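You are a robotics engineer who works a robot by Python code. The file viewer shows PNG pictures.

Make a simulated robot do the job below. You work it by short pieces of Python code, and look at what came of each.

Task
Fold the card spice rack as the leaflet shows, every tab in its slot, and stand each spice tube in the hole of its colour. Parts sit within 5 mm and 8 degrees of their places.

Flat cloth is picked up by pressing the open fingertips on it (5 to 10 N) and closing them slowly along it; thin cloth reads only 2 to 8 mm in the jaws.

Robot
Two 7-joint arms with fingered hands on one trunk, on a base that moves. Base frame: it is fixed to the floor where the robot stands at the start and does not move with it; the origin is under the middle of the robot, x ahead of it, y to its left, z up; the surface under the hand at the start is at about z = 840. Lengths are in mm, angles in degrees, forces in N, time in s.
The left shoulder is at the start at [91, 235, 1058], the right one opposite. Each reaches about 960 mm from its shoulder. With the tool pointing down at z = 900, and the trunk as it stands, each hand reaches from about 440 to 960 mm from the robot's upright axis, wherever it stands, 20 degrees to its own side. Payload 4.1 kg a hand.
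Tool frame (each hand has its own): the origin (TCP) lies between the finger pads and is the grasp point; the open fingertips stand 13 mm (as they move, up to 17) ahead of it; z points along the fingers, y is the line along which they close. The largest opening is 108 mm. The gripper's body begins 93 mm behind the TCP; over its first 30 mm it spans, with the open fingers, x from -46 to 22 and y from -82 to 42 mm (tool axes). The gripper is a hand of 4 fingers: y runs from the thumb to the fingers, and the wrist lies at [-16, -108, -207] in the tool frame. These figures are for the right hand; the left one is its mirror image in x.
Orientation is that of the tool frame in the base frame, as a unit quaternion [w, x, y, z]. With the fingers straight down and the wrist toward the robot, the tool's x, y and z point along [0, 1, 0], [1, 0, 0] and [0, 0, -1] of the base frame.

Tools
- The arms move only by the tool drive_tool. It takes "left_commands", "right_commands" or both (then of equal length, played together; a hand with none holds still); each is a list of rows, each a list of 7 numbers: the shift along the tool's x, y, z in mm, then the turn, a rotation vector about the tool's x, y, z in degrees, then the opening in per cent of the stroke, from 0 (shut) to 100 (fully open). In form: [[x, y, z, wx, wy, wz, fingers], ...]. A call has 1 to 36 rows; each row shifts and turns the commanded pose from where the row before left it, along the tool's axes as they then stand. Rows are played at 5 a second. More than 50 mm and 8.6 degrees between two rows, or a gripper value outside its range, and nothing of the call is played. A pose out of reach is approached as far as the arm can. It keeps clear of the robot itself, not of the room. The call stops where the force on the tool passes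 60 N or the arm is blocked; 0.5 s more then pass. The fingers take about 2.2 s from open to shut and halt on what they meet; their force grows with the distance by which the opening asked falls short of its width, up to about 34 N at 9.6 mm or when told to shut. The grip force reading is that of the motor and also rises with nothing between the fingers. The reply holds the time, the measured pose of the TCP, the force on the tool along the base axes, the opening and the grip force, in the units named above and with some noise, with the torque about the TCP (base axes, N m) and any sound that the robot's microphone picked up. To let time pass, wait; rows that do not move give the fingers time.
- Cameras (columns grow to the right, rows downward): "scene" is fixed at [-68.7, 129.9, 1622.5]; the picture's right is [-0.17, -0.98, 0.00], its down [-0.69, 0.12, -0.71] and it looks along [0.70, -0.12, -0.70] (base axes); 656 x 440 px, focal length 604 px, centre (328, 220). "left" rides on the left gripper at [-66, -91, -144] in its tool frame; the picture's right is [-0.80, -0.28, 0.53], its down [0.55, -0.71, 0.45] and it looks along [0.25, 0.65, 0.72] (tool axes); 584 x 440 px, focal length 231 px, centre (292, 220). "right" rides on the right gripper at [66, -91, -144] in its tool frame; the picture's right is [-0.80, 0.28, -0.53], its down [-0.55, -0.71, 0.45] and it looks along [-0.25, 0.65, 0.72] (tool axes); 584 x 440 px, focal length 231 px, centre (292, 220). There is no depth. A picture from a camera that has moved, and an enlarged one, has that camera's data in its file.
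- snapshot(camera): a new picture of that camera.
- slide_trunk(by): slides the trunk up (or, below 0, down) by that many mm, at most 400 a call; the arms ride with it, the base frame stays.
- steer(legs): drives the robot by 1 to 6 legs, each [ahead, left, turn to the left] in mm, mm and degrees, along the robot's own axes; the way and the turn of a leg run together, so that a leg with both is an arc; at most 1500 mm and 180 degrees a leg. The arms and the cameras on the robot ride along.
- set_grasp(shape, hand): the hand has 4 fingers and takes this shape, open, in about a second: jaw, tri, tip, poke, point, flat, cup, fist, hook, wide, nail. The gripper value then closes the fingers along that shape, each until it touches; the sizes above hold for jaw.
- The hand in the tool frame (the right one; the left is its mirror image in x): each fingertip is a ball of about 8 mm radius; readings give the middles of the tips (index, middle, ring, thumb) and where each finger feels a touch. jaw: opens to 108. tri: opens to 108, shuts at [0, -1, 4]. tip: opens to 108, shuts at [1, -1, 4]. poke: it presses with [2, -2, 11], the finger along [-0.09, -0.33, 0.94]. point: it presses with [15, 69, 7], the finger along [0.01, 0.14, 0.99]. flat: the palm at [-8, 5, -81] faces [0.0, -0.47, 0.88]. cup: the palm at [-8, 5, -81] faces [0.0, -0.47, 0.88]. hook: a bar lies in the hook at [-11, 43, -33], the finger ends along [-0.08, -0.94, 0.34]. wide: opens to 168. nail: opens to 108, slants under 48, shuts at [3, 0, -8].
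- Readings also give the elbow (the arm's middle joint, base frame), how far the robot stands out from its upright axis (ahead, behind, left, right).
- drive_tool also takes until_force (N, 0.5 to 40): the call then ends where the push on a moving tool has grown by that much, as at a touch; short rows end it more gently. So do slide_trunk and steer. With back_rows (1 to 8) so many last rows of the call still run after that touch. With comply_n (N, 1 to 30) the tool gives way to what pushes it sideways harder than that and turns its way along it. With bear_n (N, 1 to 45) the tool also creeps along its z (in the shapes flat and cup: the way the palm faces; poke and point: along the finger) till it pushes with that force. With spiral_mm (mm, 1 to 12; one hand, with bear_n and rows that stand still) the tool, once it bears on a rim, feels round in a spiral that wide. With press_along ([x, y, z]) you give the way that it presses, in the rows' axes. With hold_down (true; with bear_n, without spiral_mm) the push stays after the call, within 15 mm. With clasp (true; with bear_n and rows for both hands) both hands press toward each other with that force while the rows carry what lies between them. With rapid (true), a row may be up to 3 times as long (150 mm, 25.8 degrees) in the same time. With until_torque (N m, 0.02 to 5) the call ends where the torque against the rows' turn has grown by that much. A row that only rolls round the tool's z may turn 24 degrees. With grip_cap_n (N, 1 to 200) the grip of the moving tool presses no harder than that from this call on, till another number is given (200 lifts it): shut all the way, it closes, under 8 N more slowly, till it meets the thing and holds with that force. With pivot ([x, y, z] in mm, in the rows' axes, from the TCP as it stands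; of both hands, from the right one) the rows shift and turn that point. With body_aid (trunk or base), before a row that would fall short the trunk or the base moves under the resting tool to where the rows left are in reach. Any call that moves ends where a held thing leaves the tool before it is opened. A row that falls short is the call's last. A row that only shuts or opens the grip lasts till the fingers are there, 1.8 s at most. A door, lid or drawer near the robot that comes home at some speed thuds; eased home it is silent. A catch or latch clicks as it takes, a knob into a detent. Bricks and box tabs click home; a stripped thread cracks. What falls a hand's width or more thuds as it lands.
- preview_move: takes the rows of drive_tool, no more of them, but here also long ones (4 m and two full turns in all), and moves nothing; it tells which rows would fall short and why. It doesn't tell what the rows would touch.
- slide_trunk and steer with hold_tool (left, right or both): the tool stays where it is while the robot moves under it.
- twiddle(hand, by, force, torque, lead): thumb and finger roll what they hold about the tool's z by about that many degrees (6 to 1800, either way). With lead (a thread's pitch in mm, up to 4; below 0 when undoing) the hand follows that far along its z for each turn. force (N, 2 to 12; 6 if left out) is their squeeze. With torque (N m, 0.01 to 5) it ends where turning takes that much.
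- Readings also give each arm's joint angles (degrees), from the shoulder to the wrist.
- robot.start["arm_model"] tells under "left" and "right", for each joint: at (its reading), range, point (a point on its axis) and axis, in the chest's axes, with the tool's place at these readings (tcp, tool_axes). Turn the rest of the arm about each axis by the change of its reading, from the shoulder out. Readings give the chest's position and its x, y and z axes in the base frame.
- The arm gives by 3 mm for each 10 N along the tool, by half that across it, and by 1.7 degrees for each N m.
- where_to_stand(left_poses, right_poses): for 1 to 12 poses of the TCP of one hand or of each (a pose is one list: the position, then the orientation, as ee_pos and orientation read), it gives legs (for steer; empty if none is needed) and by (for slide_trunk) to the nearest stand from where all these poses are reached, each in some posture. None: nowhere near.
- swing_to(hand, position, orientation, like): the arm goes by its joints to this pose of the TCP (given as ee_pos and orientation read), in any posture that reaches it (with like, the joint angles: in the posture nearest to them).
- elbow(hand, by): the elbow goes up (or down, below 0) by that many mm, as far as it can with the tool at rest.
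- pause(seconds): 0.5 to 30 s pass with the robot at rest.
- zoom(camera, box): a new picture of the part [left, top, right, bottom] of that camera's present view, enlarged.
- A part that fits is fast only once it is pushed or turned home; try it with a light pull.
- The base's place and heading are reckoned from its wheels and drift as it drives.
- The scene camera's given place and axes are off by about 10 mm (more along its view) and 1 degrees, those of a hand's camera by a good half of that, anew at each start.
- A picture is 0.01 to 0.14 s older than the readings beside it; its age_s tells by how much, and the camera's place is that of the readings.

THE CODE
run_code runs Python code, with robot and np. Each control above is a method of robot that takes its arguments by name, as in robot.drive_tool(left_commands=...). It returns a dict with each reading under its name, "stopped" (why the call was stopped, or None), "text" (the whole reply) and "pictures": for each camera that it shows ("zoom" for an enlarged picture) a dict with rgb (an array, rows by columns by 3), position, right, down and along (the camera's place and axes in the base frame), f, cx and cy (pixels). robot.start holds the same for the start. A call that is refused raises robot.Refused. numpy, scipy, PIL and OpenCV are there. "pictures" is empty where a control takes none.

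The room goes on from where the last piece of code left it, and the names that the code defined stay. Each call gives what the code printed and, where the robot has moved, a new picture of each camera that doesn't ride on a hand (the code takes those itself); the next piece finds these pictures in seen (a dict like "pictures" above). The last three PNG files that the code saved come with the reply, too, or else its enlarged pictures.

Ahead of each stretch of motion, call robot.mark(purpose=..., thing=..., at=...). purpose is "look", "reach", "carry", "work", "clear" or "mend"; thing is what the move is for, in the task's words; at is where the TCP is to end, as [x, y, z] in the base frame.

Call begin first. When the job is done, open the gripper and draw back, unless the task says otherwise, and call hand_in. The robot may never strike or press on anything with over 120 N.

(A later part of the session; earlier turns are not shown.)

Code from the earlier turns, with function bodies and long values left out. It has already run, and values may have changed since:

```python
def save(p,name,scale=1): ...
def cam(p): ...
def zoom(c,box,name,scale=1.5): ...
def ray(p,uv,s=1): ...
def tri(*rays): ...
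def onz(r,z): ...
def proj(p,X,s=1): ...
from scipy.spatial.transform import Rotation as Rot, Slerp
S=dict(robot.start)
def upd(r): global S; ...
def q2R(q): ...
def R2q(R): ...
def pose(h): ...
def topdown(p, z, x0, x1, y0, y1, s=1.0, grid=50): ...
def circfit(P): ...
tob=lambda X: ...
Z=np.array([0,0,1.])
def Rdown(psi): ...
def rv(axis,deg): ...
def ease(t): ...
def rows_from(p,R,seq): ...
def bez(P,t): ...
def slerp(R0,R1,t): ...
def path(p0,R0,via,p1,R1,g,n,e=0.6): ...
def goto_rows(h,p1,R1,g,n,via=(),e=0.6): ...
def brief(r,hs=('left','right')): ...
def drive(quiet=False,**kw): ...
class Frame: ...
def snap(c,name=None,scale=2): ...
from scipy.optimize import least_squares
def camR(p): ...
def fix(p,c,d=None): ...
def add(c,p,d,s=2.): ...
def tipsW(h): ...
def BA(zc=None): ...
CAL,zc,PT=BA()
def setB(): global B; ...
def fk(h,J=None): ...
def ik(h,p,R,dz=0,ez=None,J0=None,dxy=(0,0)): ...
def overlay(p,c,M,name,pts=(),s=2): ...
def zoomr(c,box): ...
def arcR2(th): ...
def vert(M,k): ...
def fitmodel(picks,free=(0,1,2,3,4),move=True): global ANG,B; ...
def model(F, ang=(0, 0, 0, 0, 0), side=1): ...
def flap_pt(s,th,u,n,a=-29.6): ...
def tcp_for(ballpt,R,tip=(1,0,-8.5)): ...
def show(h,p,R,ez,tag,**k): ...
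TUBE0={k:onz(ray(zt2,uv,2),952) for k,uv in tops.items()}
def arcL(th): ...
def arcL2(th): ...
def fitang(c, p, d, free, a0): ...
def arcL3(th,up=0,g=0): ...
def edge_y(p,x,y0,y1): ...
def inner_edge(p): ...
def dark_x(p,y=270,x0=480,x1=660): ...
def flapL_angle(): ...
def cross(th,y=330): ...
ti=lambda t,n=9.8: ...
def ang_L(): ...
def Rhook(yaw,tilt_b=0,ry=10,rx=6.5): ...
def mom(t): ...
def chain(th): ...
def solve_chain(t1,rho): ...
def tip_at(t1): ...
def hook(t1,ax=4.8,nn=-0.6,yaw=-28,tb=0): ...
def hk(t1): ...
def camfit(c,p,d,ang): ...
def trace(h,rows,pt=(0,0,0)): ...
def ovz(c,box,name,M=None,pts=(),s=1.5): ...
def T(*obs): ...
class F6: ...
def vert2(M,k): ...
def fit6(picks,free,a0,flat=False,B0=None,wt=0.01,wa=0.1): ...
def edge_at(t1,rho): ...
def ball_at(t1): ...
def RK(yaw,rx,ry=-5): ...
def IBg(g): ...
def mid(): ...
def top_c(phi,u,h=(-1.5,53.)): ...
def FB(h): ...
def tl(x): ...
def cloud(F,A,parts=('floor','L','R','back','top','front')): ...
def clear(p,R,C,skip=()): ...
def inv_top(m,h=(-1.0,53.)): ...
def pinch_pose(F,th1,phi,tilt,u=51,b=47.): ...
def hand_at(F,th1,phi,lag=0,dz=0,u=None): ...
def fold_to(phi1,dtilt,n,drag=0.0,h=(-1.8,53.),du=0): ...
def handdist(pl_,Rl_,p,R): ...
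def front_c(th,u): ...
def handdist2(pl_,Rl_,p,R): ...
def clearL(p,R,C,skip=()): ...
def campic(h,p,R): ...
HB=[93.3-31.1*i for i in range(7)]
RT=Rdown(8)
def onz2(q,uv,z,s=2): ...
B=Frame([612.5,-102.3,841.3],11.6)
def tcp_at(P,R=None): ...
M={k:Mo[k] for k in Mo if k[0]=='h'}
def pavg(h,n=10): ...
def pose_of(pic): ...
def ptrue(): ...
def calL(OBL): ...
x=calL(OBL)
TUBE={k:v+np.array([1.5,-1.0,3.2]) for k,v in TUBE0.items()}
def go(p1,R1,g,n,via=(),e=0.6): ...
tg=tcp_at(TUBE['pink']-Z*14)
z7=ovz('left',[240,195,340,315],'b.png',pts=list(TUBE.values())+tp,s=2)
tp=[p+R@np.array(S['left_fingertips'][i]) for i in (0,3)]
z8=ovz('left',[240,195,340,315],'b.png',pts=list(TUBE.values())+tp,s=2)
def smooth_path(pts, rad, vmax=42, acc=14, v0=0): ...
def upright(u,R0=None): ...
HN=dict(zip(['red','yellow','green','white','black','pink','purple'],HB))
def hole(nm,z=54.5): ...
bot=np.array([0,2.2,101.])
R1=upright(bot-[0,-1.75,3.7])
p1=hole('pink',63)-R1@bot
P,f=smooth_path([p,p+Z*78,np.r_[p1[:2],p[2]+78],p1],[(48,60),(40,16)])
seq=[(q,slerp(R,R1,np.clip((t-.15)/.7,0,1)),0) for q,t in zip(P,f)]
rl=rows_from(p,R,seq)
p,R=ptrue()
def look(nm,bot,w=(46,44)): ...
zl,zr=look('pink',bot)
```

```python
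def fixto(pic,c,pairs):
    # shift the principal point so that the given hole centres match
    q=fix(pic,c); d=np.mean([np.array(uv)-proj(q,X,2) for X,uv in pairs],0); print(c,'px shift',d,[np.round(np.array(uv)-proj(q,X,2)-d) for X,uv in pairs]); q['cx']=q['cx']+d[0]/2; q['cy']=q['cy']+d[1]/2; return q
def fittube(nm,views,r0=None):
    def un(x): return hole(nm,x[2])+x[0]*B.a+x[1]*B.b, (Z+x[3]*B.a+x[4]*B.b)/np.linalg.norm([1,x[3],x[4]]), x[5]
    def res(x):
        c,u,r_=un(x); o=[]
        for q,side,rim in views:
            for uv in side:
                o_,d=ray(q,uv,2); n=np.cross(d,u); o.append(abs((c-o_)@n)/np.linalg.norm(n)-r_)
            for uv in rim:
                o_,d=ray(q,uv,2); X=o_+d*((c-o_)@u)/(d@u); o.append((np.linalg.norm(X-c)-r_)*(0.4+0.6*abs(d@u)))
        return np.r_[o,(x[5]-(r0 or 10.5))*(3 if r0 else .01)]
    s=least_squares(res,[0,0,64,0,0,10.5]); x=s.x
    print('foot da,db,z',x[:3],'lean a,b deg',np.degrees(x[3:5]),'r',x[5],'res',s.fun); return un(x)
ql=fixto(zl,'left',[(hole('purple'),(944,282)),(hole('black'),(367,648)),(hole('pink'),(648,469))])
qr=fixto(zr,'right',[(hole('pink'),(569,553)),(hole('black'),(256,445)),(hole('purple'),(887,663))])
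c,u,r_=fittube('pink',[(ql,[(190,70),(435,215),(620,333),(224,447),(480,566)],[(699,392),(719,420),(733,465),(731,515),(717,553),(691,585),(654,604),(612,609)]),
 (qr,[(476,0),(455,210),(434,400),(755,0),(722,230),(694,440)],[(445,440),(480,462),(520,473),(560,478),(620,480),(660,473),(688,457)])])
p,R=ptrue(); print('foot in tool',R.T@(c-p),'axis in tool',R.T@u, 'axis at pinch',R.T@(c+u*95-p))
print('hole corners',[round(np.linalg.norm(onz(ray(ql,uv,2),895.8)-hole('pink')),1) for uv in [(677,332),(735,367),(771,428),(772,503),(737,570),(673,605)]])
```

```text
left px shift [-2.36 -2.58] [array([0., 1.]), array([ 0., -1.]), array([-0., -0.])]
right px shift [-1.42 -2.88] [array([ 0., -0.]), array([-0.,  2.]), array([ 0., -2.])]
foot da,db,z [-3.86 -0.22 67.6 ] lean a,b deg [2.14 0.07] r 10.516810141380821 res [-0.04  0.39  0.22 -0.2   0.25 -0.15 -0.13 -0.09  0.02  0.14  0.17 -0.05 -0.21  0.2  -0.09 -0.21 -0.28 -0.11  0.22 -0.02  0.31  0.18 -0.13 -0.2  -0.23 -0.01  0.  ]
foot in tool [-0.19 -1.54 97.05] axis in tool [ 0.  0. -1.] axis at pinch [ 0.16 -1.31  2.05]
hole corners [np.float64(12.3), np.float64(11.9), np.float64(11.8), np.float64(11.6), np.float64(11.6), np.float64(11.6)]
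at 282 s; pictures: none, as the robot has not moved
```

```python
bot=np.array([-0.2,-1.5,97.0])
p1=hole('pink',58)-RT@bot
r=drive(left_commands=go(p1,RT,0,3)); p,R=ptrue(); print(B.l(p+R@bot),np.degrees(Rot.from_matrix(RT.T@R).as_rotvec()))
def look(nm,bot,w=(46,44),ax=(0,0,-1)):
    p,R=ptrue(); out=[]; c0=p+R@bot; ang=np.linspace(0,2*np.pi,37)
    M={'foot':[c0+10.5*(R[:,0]*np.cos(t)+R[:,1]*np.sin(t)) for t in ang],'hole':[hole(nm)+11.8*(B.a*np.cos(t)+B.b*np.sin(t)) for t in ang]}
    for c,name,hw in(('left','a.png',w[0]),('right','b.png',w[1])):
        q=fix(robot.snapshot(camera=c)['pictures'][c],c); uv=proj(q,hole(nm,66 if c=='right' else 70),1)
        out.append(ovz(c,[uv[0]-hw,uv[1]-hw*.75,uv[0]+hw,uv[1]+hw*.75],name,M=M,s=2))
    return out
zl,zr=look('pink',bot)
```

```text
t 282.8 stopped: None
  left [598.0, -170.1, 995.9] [-0.004, 0.655, 0.755, -0.001] F [0.2, -1.0, -0.8] T [-0.01, 0.01, 0.01] w 17.5 g 7.8 tips [[-0.9, 14.2, 4.3], [9.0, -3.6, -62.7], [27.1, -6.4, -70.4], [-0.3, -17.8, 2.6]] J [99.3, 18.6, -69.5, 73.0, 61.4, -90.4, 80.8]
  > left_touch [[-0.8, 8.6, 4.0], None, None, [1.1, -11.9, 3.5]]
  > left joints allow a turn about the tool's z of [100.0, -40.0]
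[-30.4  -63.12  57.13] [0.41 0.23 0.  ]
at 283 s; pictures: scene, a.png, b.png
```

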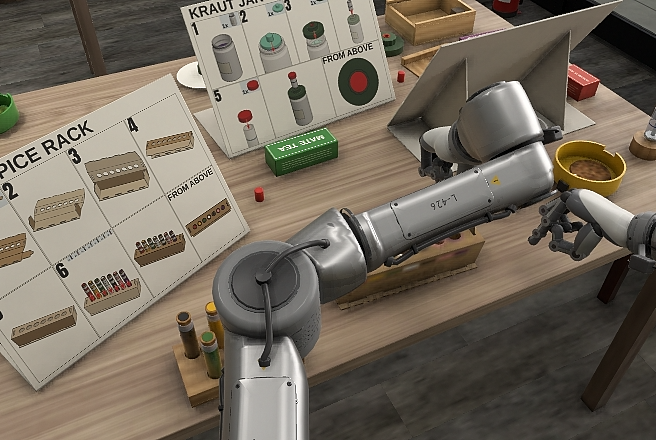

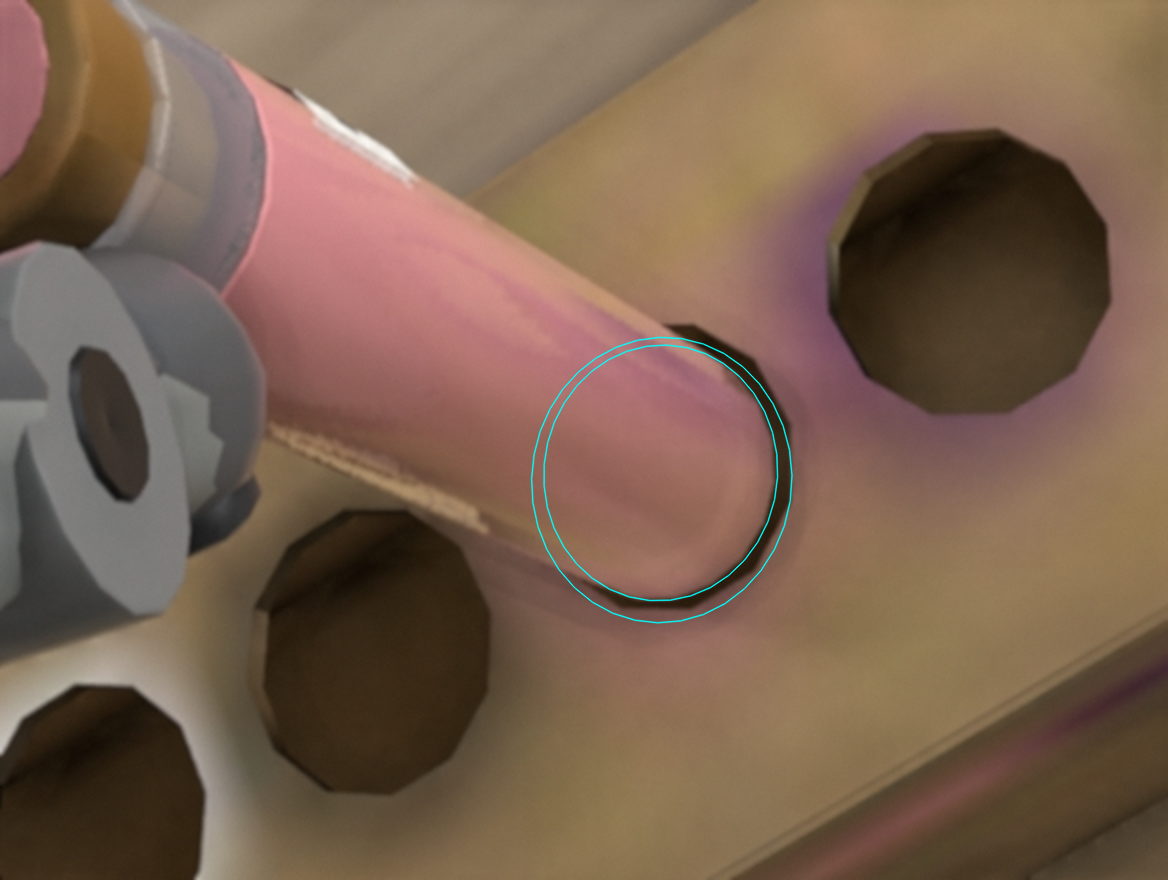

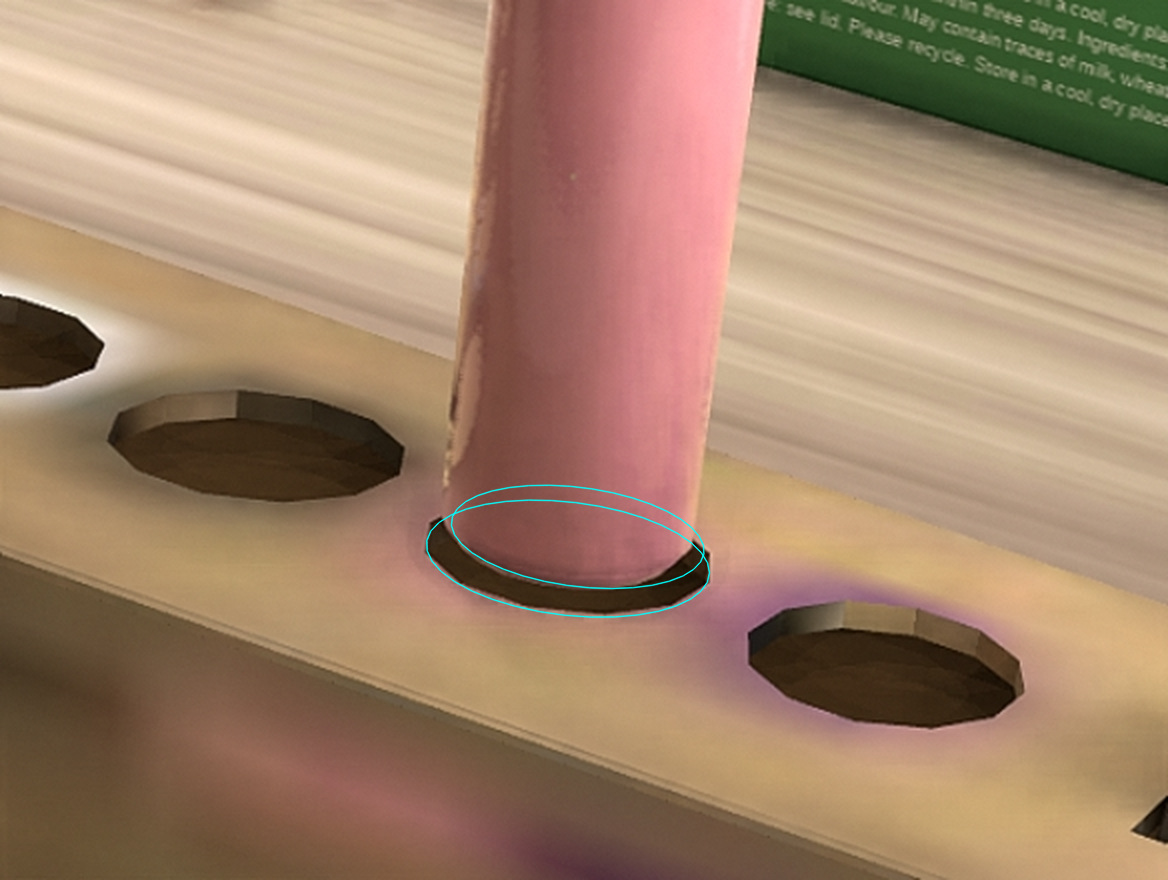

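```python
p,R=ptrue(); print(B.l(p+R@bot),np.degrees(Rot.from_matrix(RT.T@R).as_rotvec()))
d=0.8*B.a+0.45*B.b
dz=np.cumsum([1,3,4,5,5,5,5,5,5,5,5,3,2,1.5,1])
rl=rows_from(p,R,[(p+d-Z*t,R,0) for t in dz])
r=drive(left_commands=rl,until_force=2.5); p,R=ptrue(); print(B.l(p+R@bot))
zl,zr=look('pink',bot,w=(60,70))
```

```text
[-30.4  -63.12  57.13] [0.41 0.23 0.  ]
t 286.5 stopped: stopped in row 15 (left hand): the force on the tool changed by as much as was asked; the commanded pose now lies on the row's line, as far along as the tool got
  left [599.2, -169.7, 942.8] [-0.004, 0.656, 0.755, -0.001] F [-0.2, -0.3, 1.3] T [0.04, 0.0, 0.03] w 17.6 g 7.7 tips [[-0.9, 14.2, 4.3], [9.0, -3.6, -62.7], [27.1, -6.4, -70.4], [-0.3, -17.8, 2.6]] J [94.6, 18.1, -71.3, 75.3, 57.5, -88.5, 83.4]
  > left_touch [[-0.7, 9.2, 3.8], None, None, [1.2, -12.1, 2.9]]
  > left joints allow a turn about the tool's z of [100.0, -50.0]
  > stopped in row 15 (left hand) the force on the tool changed by as much as was asked; the commanded pose now lies on the row's line, as far along as the tool got
[-29.02 -63.15   4.27]
at 287 s; pictures: scene, a.png, b.png
```

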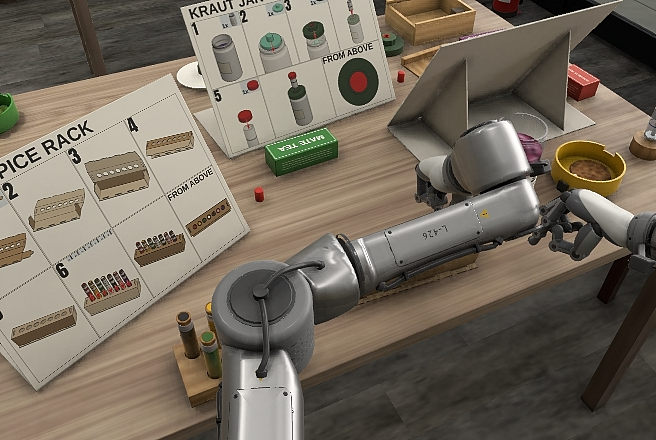

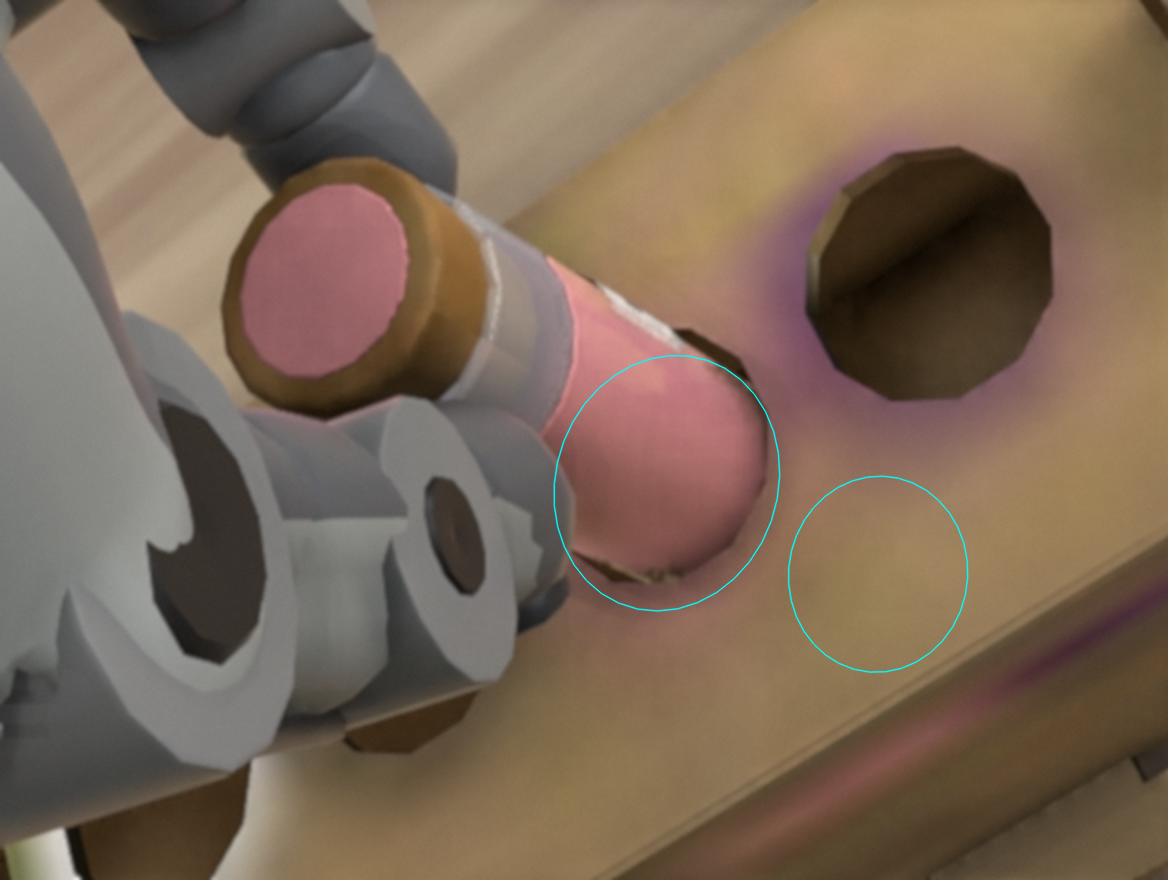

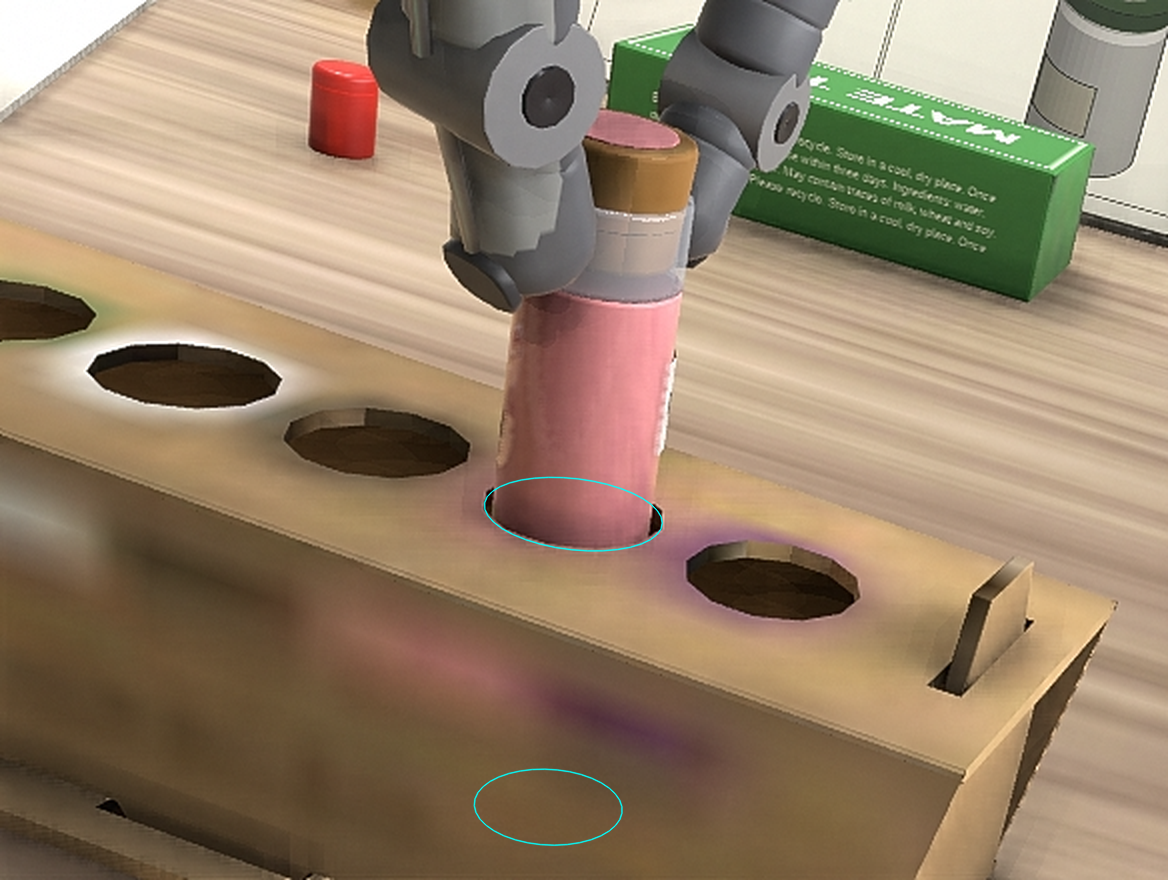

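```python
dlt=onz(ray(fix(z8,'left'),(497,501),2),955.2)-onz(ray(fix(z7,'left'),(483,470),2),955.2); print(dlt)
GOFF=np.array([444.97,126.34,944.5])-0.87*dlt-TUBE['pink']; print(GOFF)
def gpos(nm): return TUBE[nm]+GOFF
GO=33
def next_tube(prev,nm):
    p,R=ptrue(); g=gpos(nm)
    robot.mark(purpose='clear',thing=prev+' spice tube',at=list(map(float,p+Z*30)))
    r=drive(left_commands=[[0,0,0,0,0,0,GO]],quiet=True); print(r['stopped'],S['left_width'])
    p,R=ptrue(); top=996
    P,f=smooth_path([p,np.r_[p[:2],top],np.r_[g[:2],top],g],[(24,45),(45,24)],vmax=46,acc=16)
    seq=[(q,slerp(R,RT,t),GO) for q,t in zip(P,f)]
    robot.mark(purpose='reach',thing=nm+' spice tube',at=list(map(float,g)))
    r=drive(left_commands=rows_from(p,R,seq)); p,R=ptrue(); print(p-g,S['left_elbow'])
    return ovz('left',[240,195,340,315],'b.png',pts=[p+R@np.array([-0.1,-1.4,-10.7])],s=2)
p,R=ptrue(); g=gpos('white'); P,f=smooth_path([p,np.r_[p[:2],996],np.r_[g[:2],996],g],[(24,45),(45,24)],vmax=46,acc=16)
for q in P: print(q,np.linalg.norm(q[:2]-p[:2]).round(1),np.linalg.norm(q[:2]-g[:2]).round(1))
```

```text
[-3.84 -0.99  0.  ]
[  3.12   1.26 -10.7 ]
[ 599.03 -169.87  951.23] 0.0 306.8
[ 598.99 -169.76  974.33] 0.1 306.7
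[ 589.74 -143.55  994.91] 27.9 278.9
[ 575.93 -104.44  996.  ] 69.4 237.4
[562.11 -65.29 996.  ] 110.9 195.9
[548.28 -26.14 996.  ] 152.4 154.4
[534.46  13.01 996.  ] 193.9 112.8
[520.64  52.17 996.  ] 235.5 71.3
[506.83  91.29 995.15] 277.0 29.8
[497.03 119.04 976.25] 306.4 0.4
[496.89 119.43 953.17] 306.8 0.0
[496.89 119.43 944.5 ] 306.8 0.0
at 287 s; pictures: none, as the robot has not moved
```

```python
def next_tube(prev,nm):
    p,R=ptrue(); g=gpos(nm)
    robot.mark(purpose='clear',thing=prev+' spice tube',at=list(map(float,p+Z*30)))
    r=drive(left_commands=[[0,0,0,0,0,0,GO]],quiet=True); print(r['time_s'],r['stopped'],S['left_width'])
    if S['left_width']<30: return None
    p,R=ptrue(); top=1000
    P,f=smooth_path([p,np.r_[p[:2],top],np.r_[g[:2],top],g],[(24,45),(45,24)],vmax=46,acc=15)
    seq=[(q,slerp(R,RT,t),GO) for q,t in zip(P,f)]
    robot.mark(purpose='reach',thing=nm+' spice tube',at=list(map(float,g)))
    r=drive(left_commands=rows_from(p,R,seq)); p,R=ptrue(); print(p-g,S['left_elbow'])
    return ovz('left',[240,195,340,315],'b.png',pts=[onz(ray(fix(z8,'left'),(495,497),2),955.2)-np.array([444.97,126.34,944.54])+p],s=2)
z9=next_tube('pink','white')
z4=ovz('scene',[305,180,500,320],'a.png',M=M,s=2)
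```

```text
288.1 None 34.8
t 291.0 stopped: None
  left [496.7, 121.1, 942.2] [0.003, 0.657, 0.754, 0.0] F [0.6, 0.2, -0.4] T [0.0, 0.03, 0.02] w 34.8 g 0.1 tips [[-0.1, 25.1, 5.1], [8.9, -4.2, -50.9], [27.2, -7.7, -59.3], [2.4, -25.6, 2.7]] J [75.8, 61.8, -60.8, 123.2, 58.6, -90.4, 83.3]
  > left joints allow a turn about the tool's z of [230.0, -140.0]
[ 0.15  0.63 -3.22] [227.2, 421.3, 1079.9]
at 291 s; pictures: scene, b.png, a.png
```

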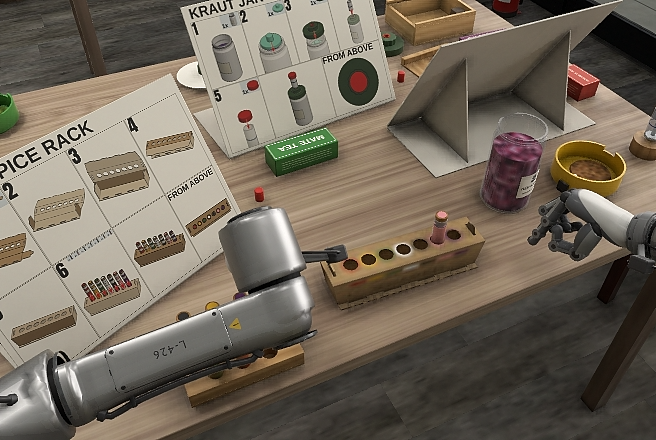

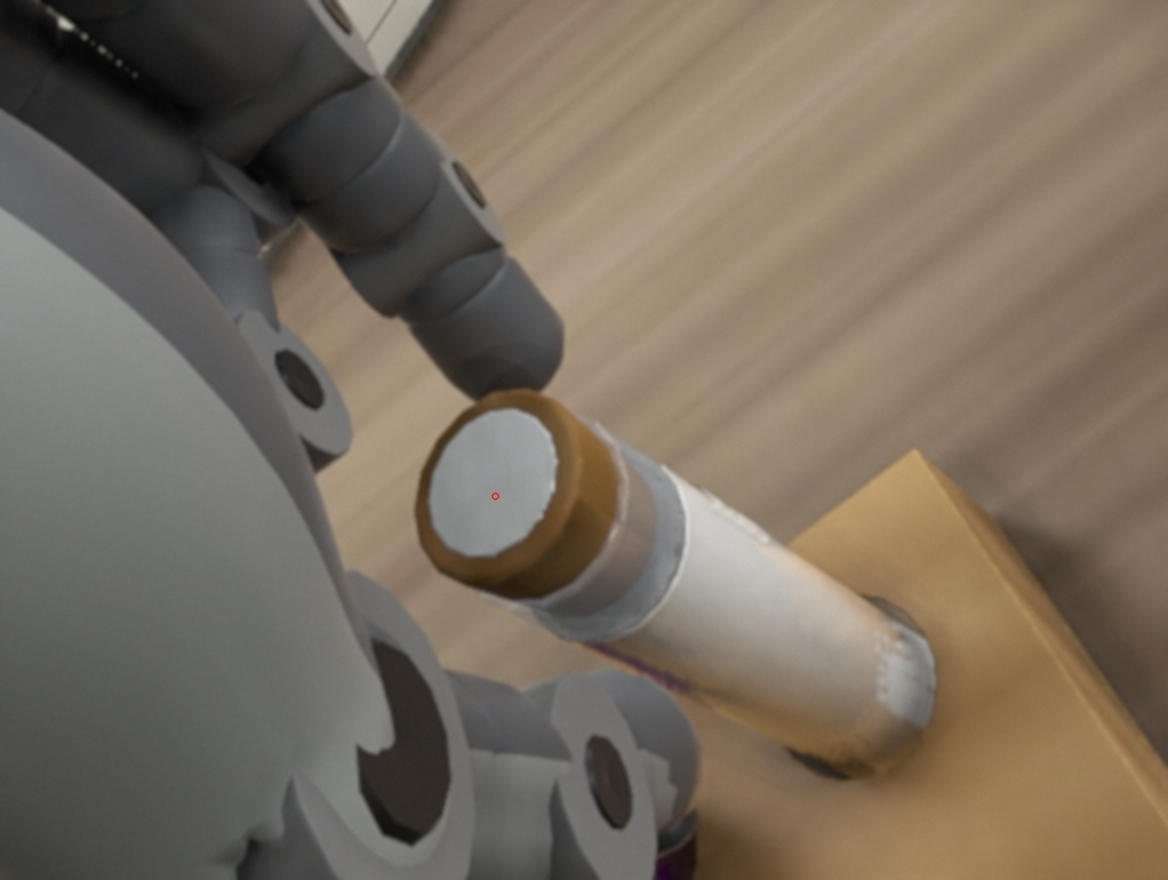

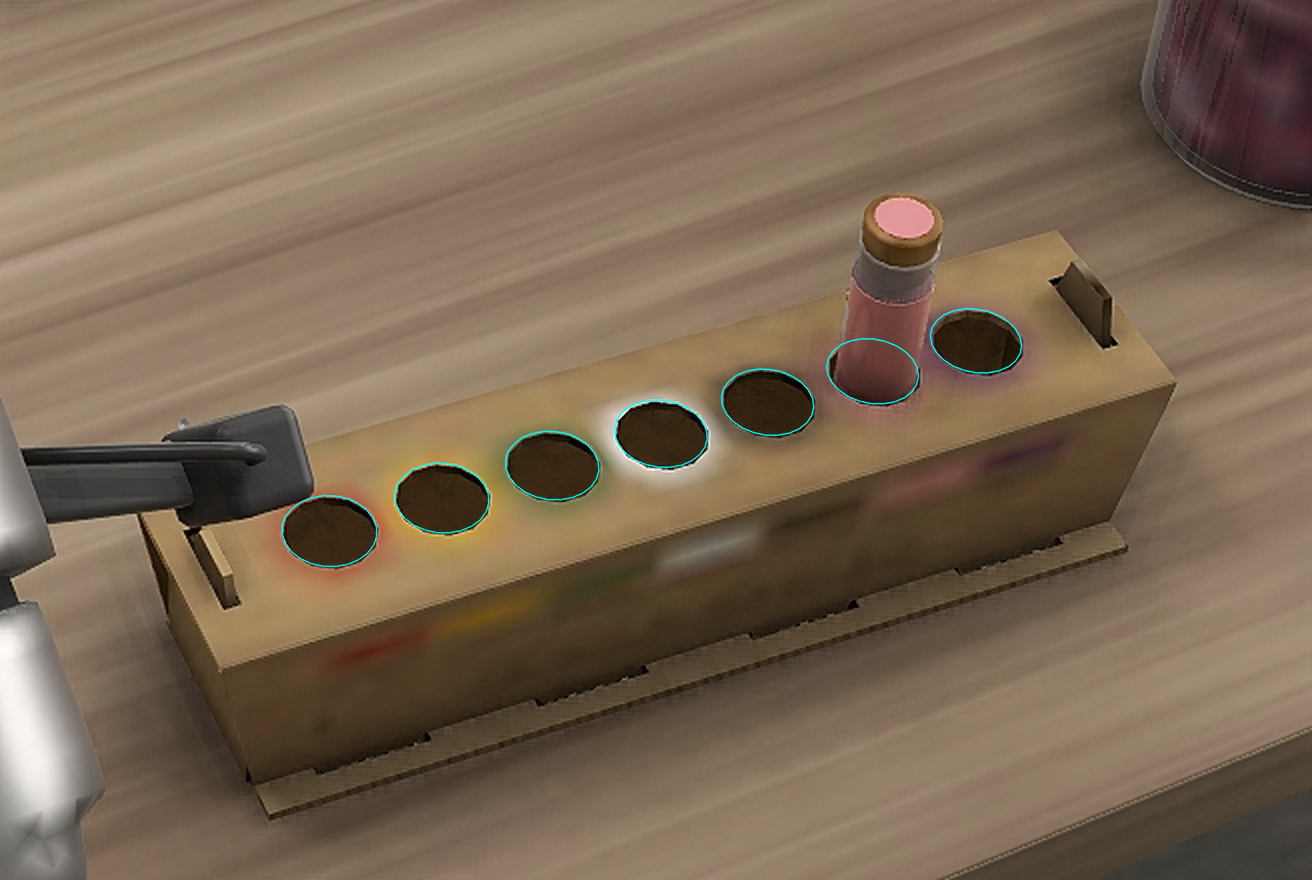

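```python
STAND={'pink'}; LEFT=set(TUBE)-{'pink'}
def plan_carry(nm,p,R,front=False,zt=78,zh=61):
    bot=np.array([-0.2,-1.5,p[2]-846.0]); p1=hole(nm,zh)-RT@bot; top=841.3+zt+bot[2]
    if front:
        v=np.r_[(p1-52*B.a+12*B.b)[:2],top]
        P,f=smooth_path([p,np.r_[p[:2],top],v,np.r_[p1[:2],top-3],p1],[(44,60),(60,30),(14,10)],vmax=40,acc=11)
    else: P,f=smooth_path([p,np.r_[p[:2],top],np.r_[p1[:2],top],p1],[(44,60),(40,14)],vmax=44,acc=13)
    seq=[(q,slerp(R,RT,t),0) for q,t in zip(P,f)]
    # clearance with the lag's corner cutting
    D=np.array([p]*3+P+[P[-1]]*3); tt=np.arange(len(D)); Dq=np.array([np.interp(np.arange(0,len(D)-1,.1),tt,D[:,j]) for j in range(3)]).T
    Df=np.array([np.convolve(Dq[:,j],np.ones(16)/16,'valid') for j in range(3)]).T+RT@bot
    obs={k:TUBE[k][:2] for k in LEFT-{nm}}; obs.update({k+'@rack':hole(k)[:2] for k in STAND})
    print('clear',{k:round(float(np.min(np.linalg.norm(Df[:,:2]-v,axis=1)))-21) for k,v in obs.items()})
    i=np.argmax(np.linalg.norm(Df[:,:2]-Df[0,:2],axis=1)>1); print('foot z at 1 mm sideways',round(Df[i,2]),'rows',len(P))
    L=np.array([B.l(q) for q in Df]); m=(L[:,0]>-75)&(abs(L[:,1])<150); print('min foot z over rack',L[m,2].min().round(1))
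    return seq,bot,p1
def carry(nm,front=False):
    global bot
    robot.mark(purpose='reach',thing=nm+' spice tube',at=list(map(float,ptrue()[0])))
    r=drive(left_commands=[[0,0,0,0,0,0,0]],grip_cap_n=8,quiet=True); print(r['time_s'],r['stopped'],S['left_width'],S['left_grip_force'],r.get('left_touch'))
    if not 15<S['left_width']<22: return None,None
    p,R=ptrue(); seq,bot,p1=plan_carry(nm,p,R,front)
    robot.mark(purpose='carry',thing=nm+' spice tube',at=list(map(float,p1-Z*59)))
    r=drive(left_commands=rows_from(p,R,seq)); p,R=ptrue(); print(B.l(p+R@bot),np.degrees(Rot.from_matrix(RT.T@R).as_rotvec()),S['left_elbow'])
    return look(nm,bot)
_=plan_carry('white',*ptrue())
zl,zr=carry('white')
```

```text
clear {'red': 55, 'purple': 18, 'green': 89, 'yellow': 58, 'black': 99, 'pink@rack': 41}
foot z at 1 mm sideways 872 rows 11
min foot z over rack 61.0
292.5 None 16.5 8.1 [[-1.7, 7.6, 3.7], None, None, [-1.3, -12.4, 2.7]]
clear {'red': 55, 'purple': 19, 'green': 90, 'yellow': 59, 'black': 99, 'pink@rack': 41}
foot z at 1 mm sideways 872 rows 11
min foot z over rack 61.0
t 295.2 stopped: None
  left [585.6, -108.4, 998.4] [0.0, 0.657, 0.754, 0.0] F [-0.2, 0.2, -0.7] T [-0.02, 0.0, 0.02] w 15.3 g 8.2 tips [[0.0, 13.1, 3.8], [9.1, -3.4, -62.1], [26.7, -4.8, -70.7], [0.1, -18.1, 2.9]] J [94.9, 27.8, -66.7, 85.9, 60.1, -93.5, 82.1]
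  > left_touch [[-1.2, 7.0, 3.2], None, None, [-1.2, -11.7, 3.3]]
  > left joints allow a turn about the tool's z of [110.0, -70.0]
[-28.97  -1.34  62.26] [0.04 0.07 0.18] [324.6, 193.0, 1122.0]
at 295 s; pictures: scene, a.png, b.png
```

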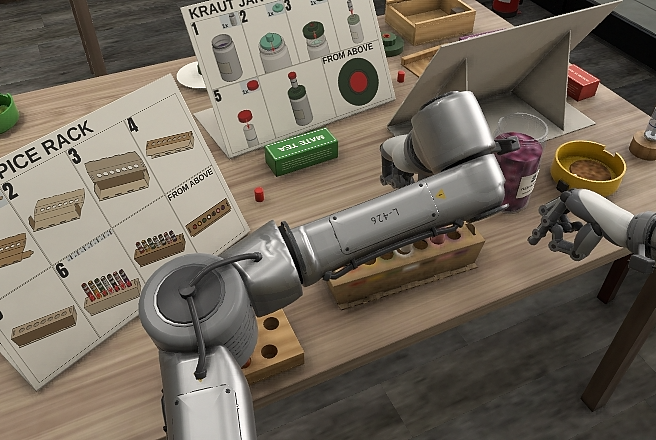

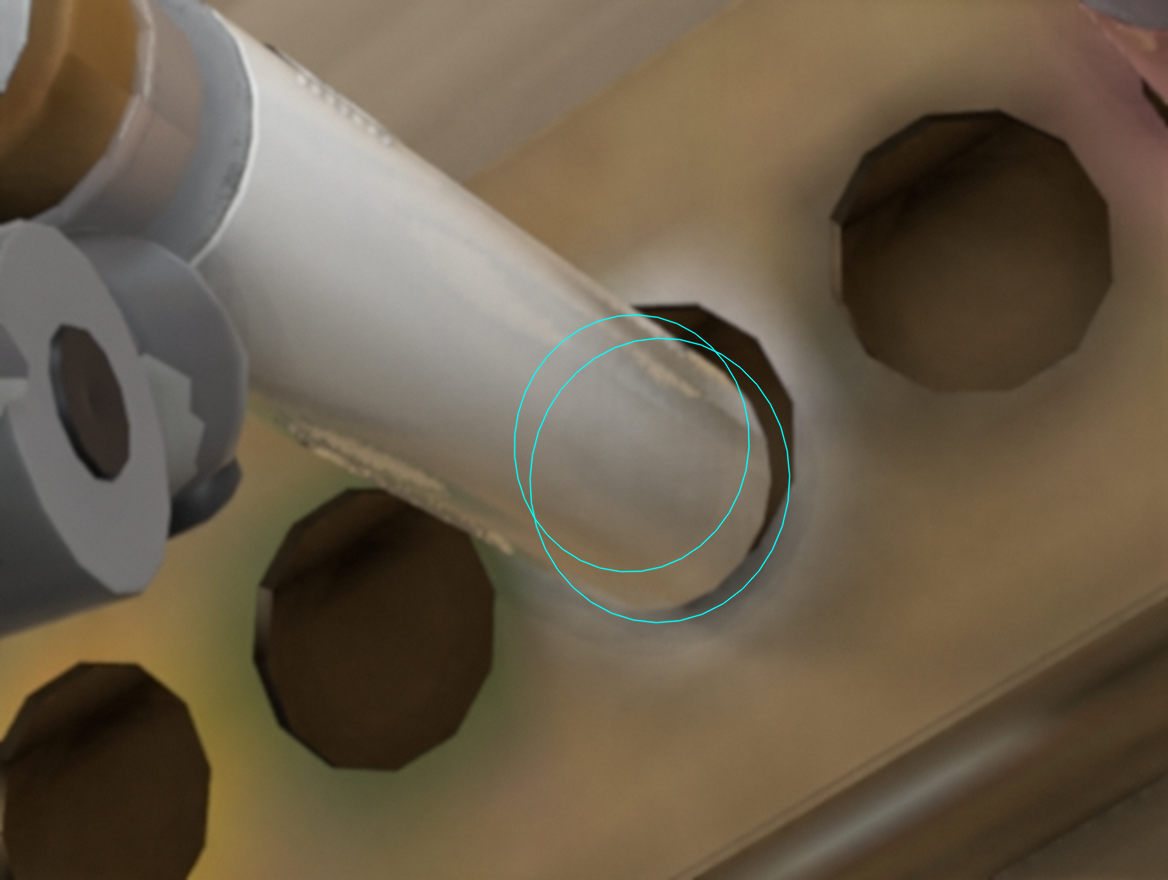

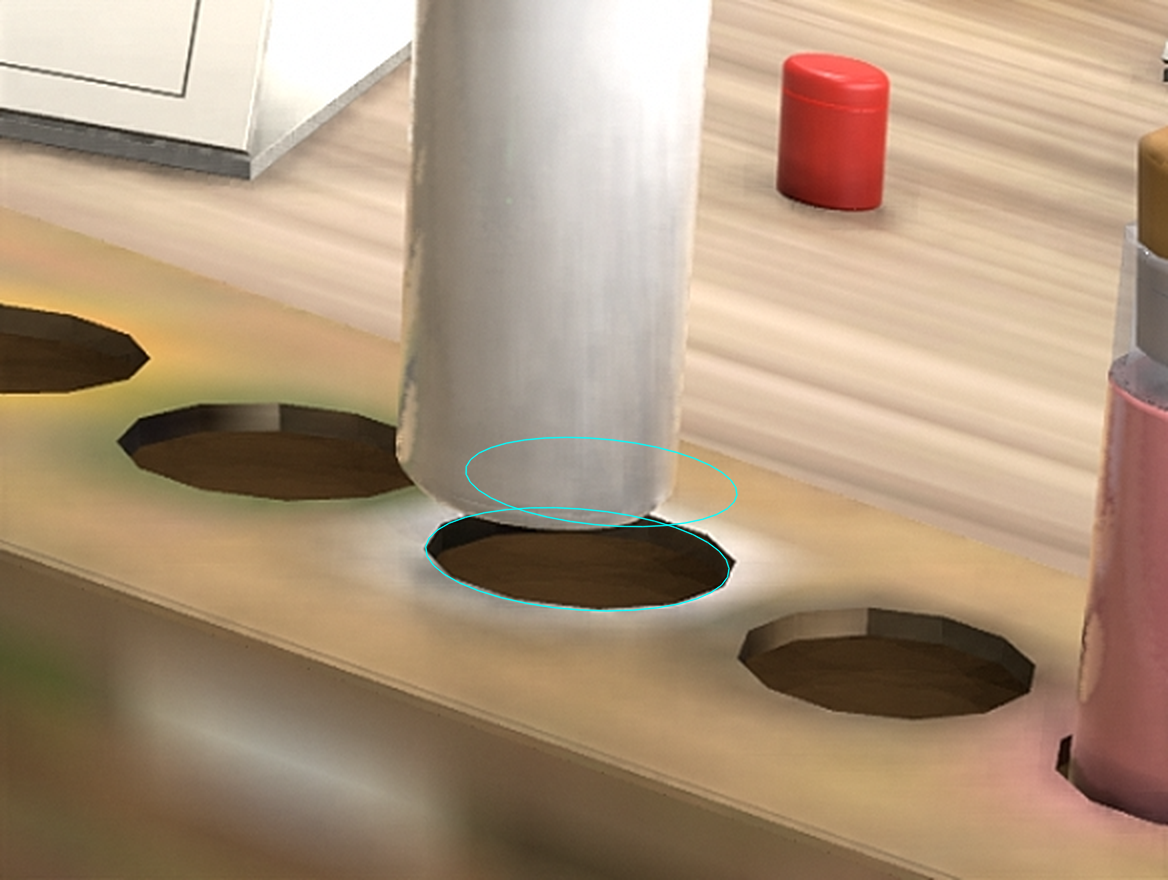

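```python
ql=fixto(zl,'left',[(hole('black'),(971,250)),(hole('green'),(375,629)),(hole('white'),(666,445))])
qr=fixto(zr,'right',[(hole('white'),(580,557)),(hole('black'),(886,663)),(hole('green'),(277,451))])
c,u,r_=fittube('white',[(ql,[(216,12),(470,190),(631,307),(250,405),(512,556)],[(735,385),(757,420),(770,465),(768,510),(752,552),(720,590),(680,609)]),
 (qr,[(418,0),(405,260),(397,440),(711,0),(693,250),(676,470)],[(410,478),(450,503),(500,517),(560,522),(620,518),(660,503)])],10.5)
p,R=ptrue(); print('foot in tool',R.T@(c-p),'axis in tool',np.degrees(R.T@u), 'axis at pinch',R.T@(c+u*92-p))
```

```text
left px shift [  8.77 -32.83] [array([1., 1.]), array([-1., -1.]), array([0., 0.])]
right px shift [-1.49 -1.54] [array([1., 1.]), array([-1., -2.]), array([0., 1.])]
foot da,db,z [-5.15  0.22 63.7 ] lean a,b deg [ 1.06 -2.28] r 10.382992678350185 res [-0.25  0.09  0.1  -0.75  0.11  0.07 -0.11 -0.1  -0.05  0.01  0.14  0.08  0.14  0.02 -0.13 -0.43 -0.03  0.25 -0.26  0.11  0.24 -0.03 -0.19 -0.19 -0.35]
foot in tool [ 0.97 -7.67 93.73] axis in tool [ -2.13   1.17 -57.24] axis at pinch [-2.45 -5.79  1.81]
at 295 s; pictures: none, as the robot has not moved
```

```python
def correct(nm,c,u,z=58,n=3,k=1.0):
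    global bot
    p,R=ptrue(); ax=np.cross(u,Z); Q=Rot.from_rotvec(k*ax/np.linalg.norm(ax)*np.arcsin(np.linalg.norm(ax))).as_matrix()
    bot=R.T@(c-p); R1=Q@R; c1=hole(nm,z); seq=[]
    for t in np.arange(1,n+1)/n:
        Rt=slerp(R,R1,t); w=c+(c1-c)*np.array([t,t,t*t]); seq.append((w-Rt@bot,Rt,0))
    r=drive(left_commands=rows_from(p,R,seq)); p,R=ptrue(); print(B.l(p+R@bot))
    return look(nm,bot)
zl,zr=correct('white',c,u)
```

```text
t 296.4 stopped: None
  left [588.0, -103.4, 993.3] [0.02, 0.657, 0.754, -0.005] F [-1.1, -0.2, -0.1] T [0.01, 0.0, 0.0] w 15.3 g 8.1 tips [[0.0, 13.1, 3.8], [9.1, -3.4, -62.1], [26.7, -4.8, -70.7], [0.1, -18.1, 2.9]] J [93.3, 29.2, -66.3, 88.2, 58.3, -92.0, 83.7]
  > left_touch [[-0.5, 8.0, 4.1], None, None, [-1.4, -11.4, 3.4]]
  > left joints allow a turn about the tool's z of [120.0, -70.0]
[-31.41   0.29  57.57]
at 296 s; pictures: scene, a.png, b.png
```

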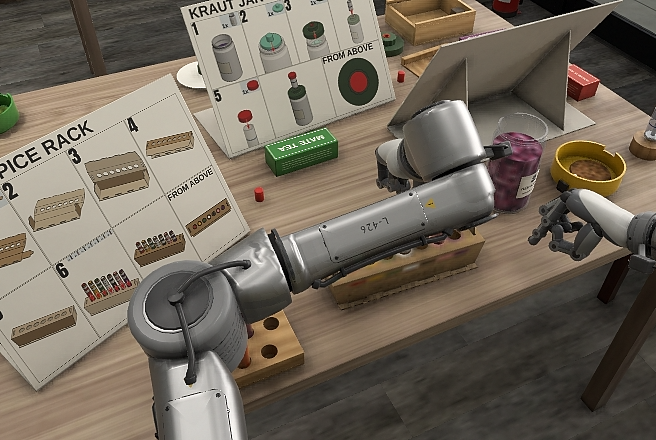

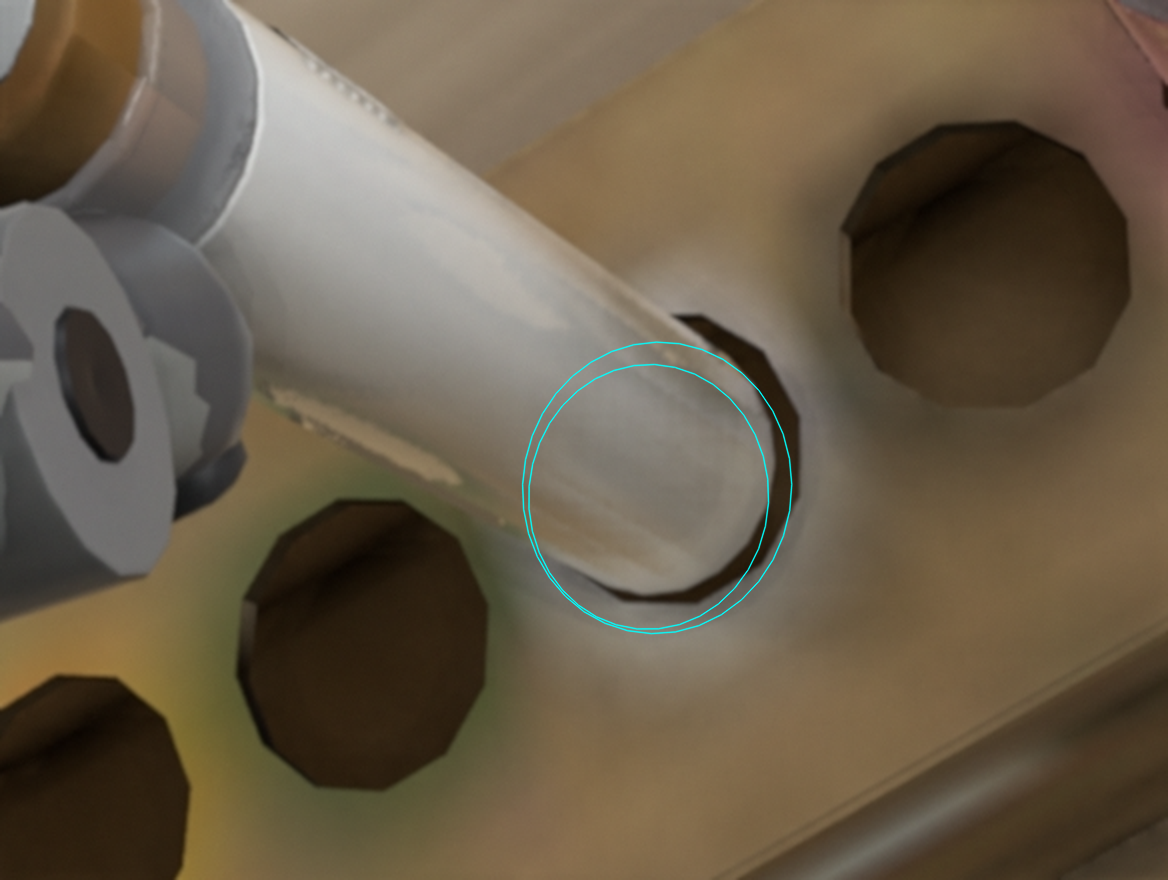

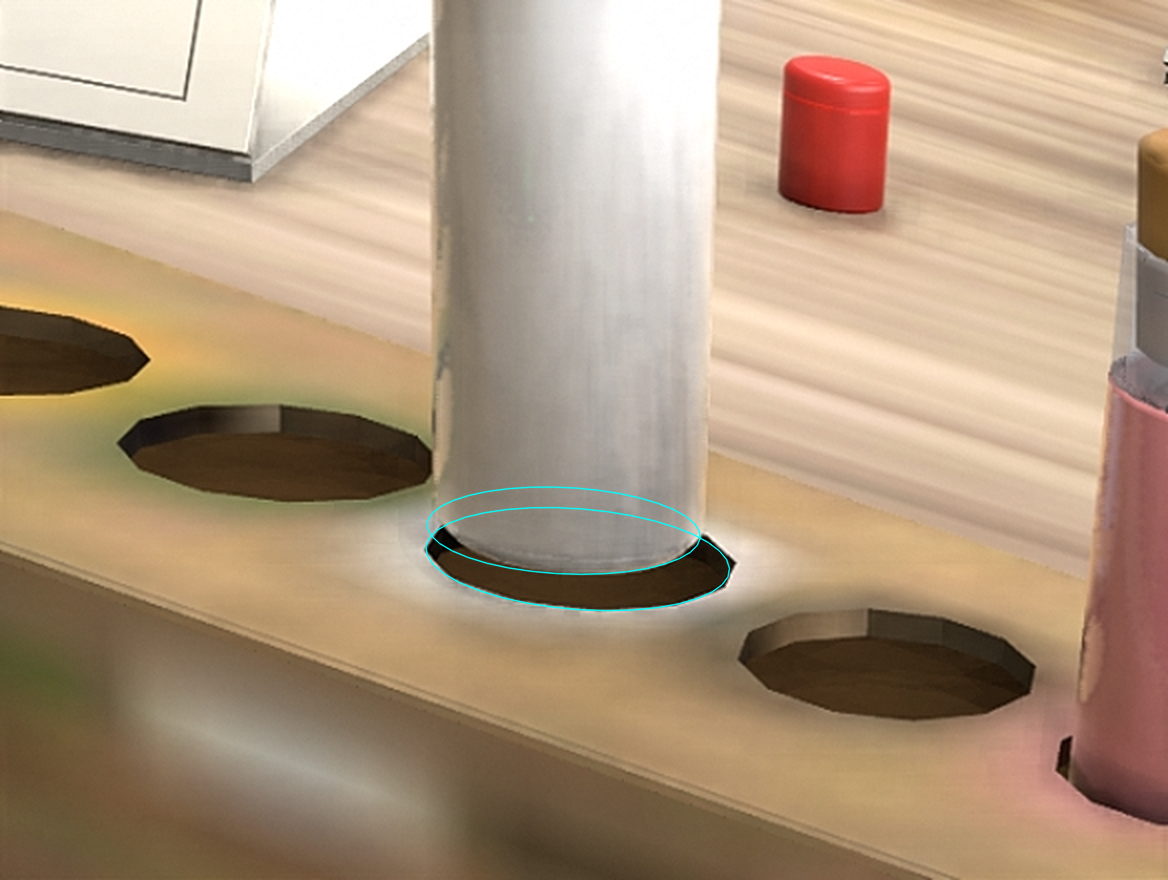

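```python
ql=fixto(zl,'left',[(hole('black'),(985,264)),(hole('green'),(362,645)),(hole('white'),(665,459))])
qr=fixto(zr,'right',[(hole('white'),(580,558)),(hole('black'),(887,663)),(hole('green'),(277,452))])
c,u,r_=fittube('white',[(ql,[(230,0),(490,185),(672,315),(260,395),(510,532)],[(740,378),(762,412),(775,458),(770,505),(750,547),(718,575),(680,593),(640,595)]),
 (qr,[(434,0),(433,260),(433,505),(720,0),(713,250),(706,520)],[(446,530),(470,548),(520,561),(570,566),(630,564),(680,551)])],10.5)
def insert(nm,c):
    p,R=ptrue(); d=(hole(nm)-c)*[1,1,0]; L=B.l(c)[2]-2.0; print('shift',d@B.a,d@B.b,'depth',L)
    dz=np.r_[1,4,np.linspace(8,L-6,10),L-3,L-1,L+.5,L+2]
    r=drive(left_commands=rows_from(p,R,[(p+d-Z*t,R,0) for t in dz]),until_force=2.5); p1,R=ptrue(); print('went down',p[2]-p1[2])
    q=fix(robot.snapshot(camera='right')['pictures']['right'],'right'); uv=proj(q,hole(nm,70),1)
    ovz('right',[uv[0]-90,uv[1]-70,uv[0]+90,uv[1]+65],'c.png',M=M,s=2)
    return p[2]-p1[2],L
dn_,L=insert('white',c)
```

```text
left px shift [ 11.9  -25.59] [array([1., 1.]), array([-0., -1.]), array([-1.,  0.])]
right px shift [-1.49 -0.72] [array([0., 1.]), array([-0., -2.]), array([0., 1.])]
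foot da,db,z [-1.14  0.24 58.34] lean a,b deg [-0.4  -0.37] r 10.369711174293881 res [-0.21  0.06  0.27 -0.6  -0.2  -0.34 -0.27 -0.02  0.08  0.17  0.01  0.07  0.04  0.07  0.01 -0.11 -0.39 -0.07  0.35 -0.15  0.26  0.16 -0.03 -0.18 -0.21 -0.39]
shift 1.1380990978948262 -0.24289570683097975 depth 56.34140997148256
t 300.0 stopped: stopped in row 15 (left hand): the force on the tool changed by as much as was asked; the commanded pose now lies on the row's line, as far along as the tool got
  left [588.2, -102.7, 938.7] [0.02, 0.657, 0.754, -0.005] F [0.3, -0.6, 1.0] T [0.0, -0.03, 0.0] w 16.0 g 8.1 tips [[0.0, 13.1, 3.8], [9.1, -3.4, -62.1], [26.7, -4.8, -70.7], [0.1, -18.1, 2.9]] J [88.8, 28.8, -69.1, 90.2, 54.2, -89.2, 86.3]
  > left_touch [[-1.2, 8.3, 3.8], None, None, [-1.3, -11.6, 2.4]]
  > left joints allow a turn about the tool's z of [120.0, -80.0]
  > stopped in row 15 (left hand) the force on the tool changed by as much as was asked; the commanded pose now lies on the row's line, as far along as the tool got
went down 54.00612737144638
at 300 s; pictures: scene, c.png
```

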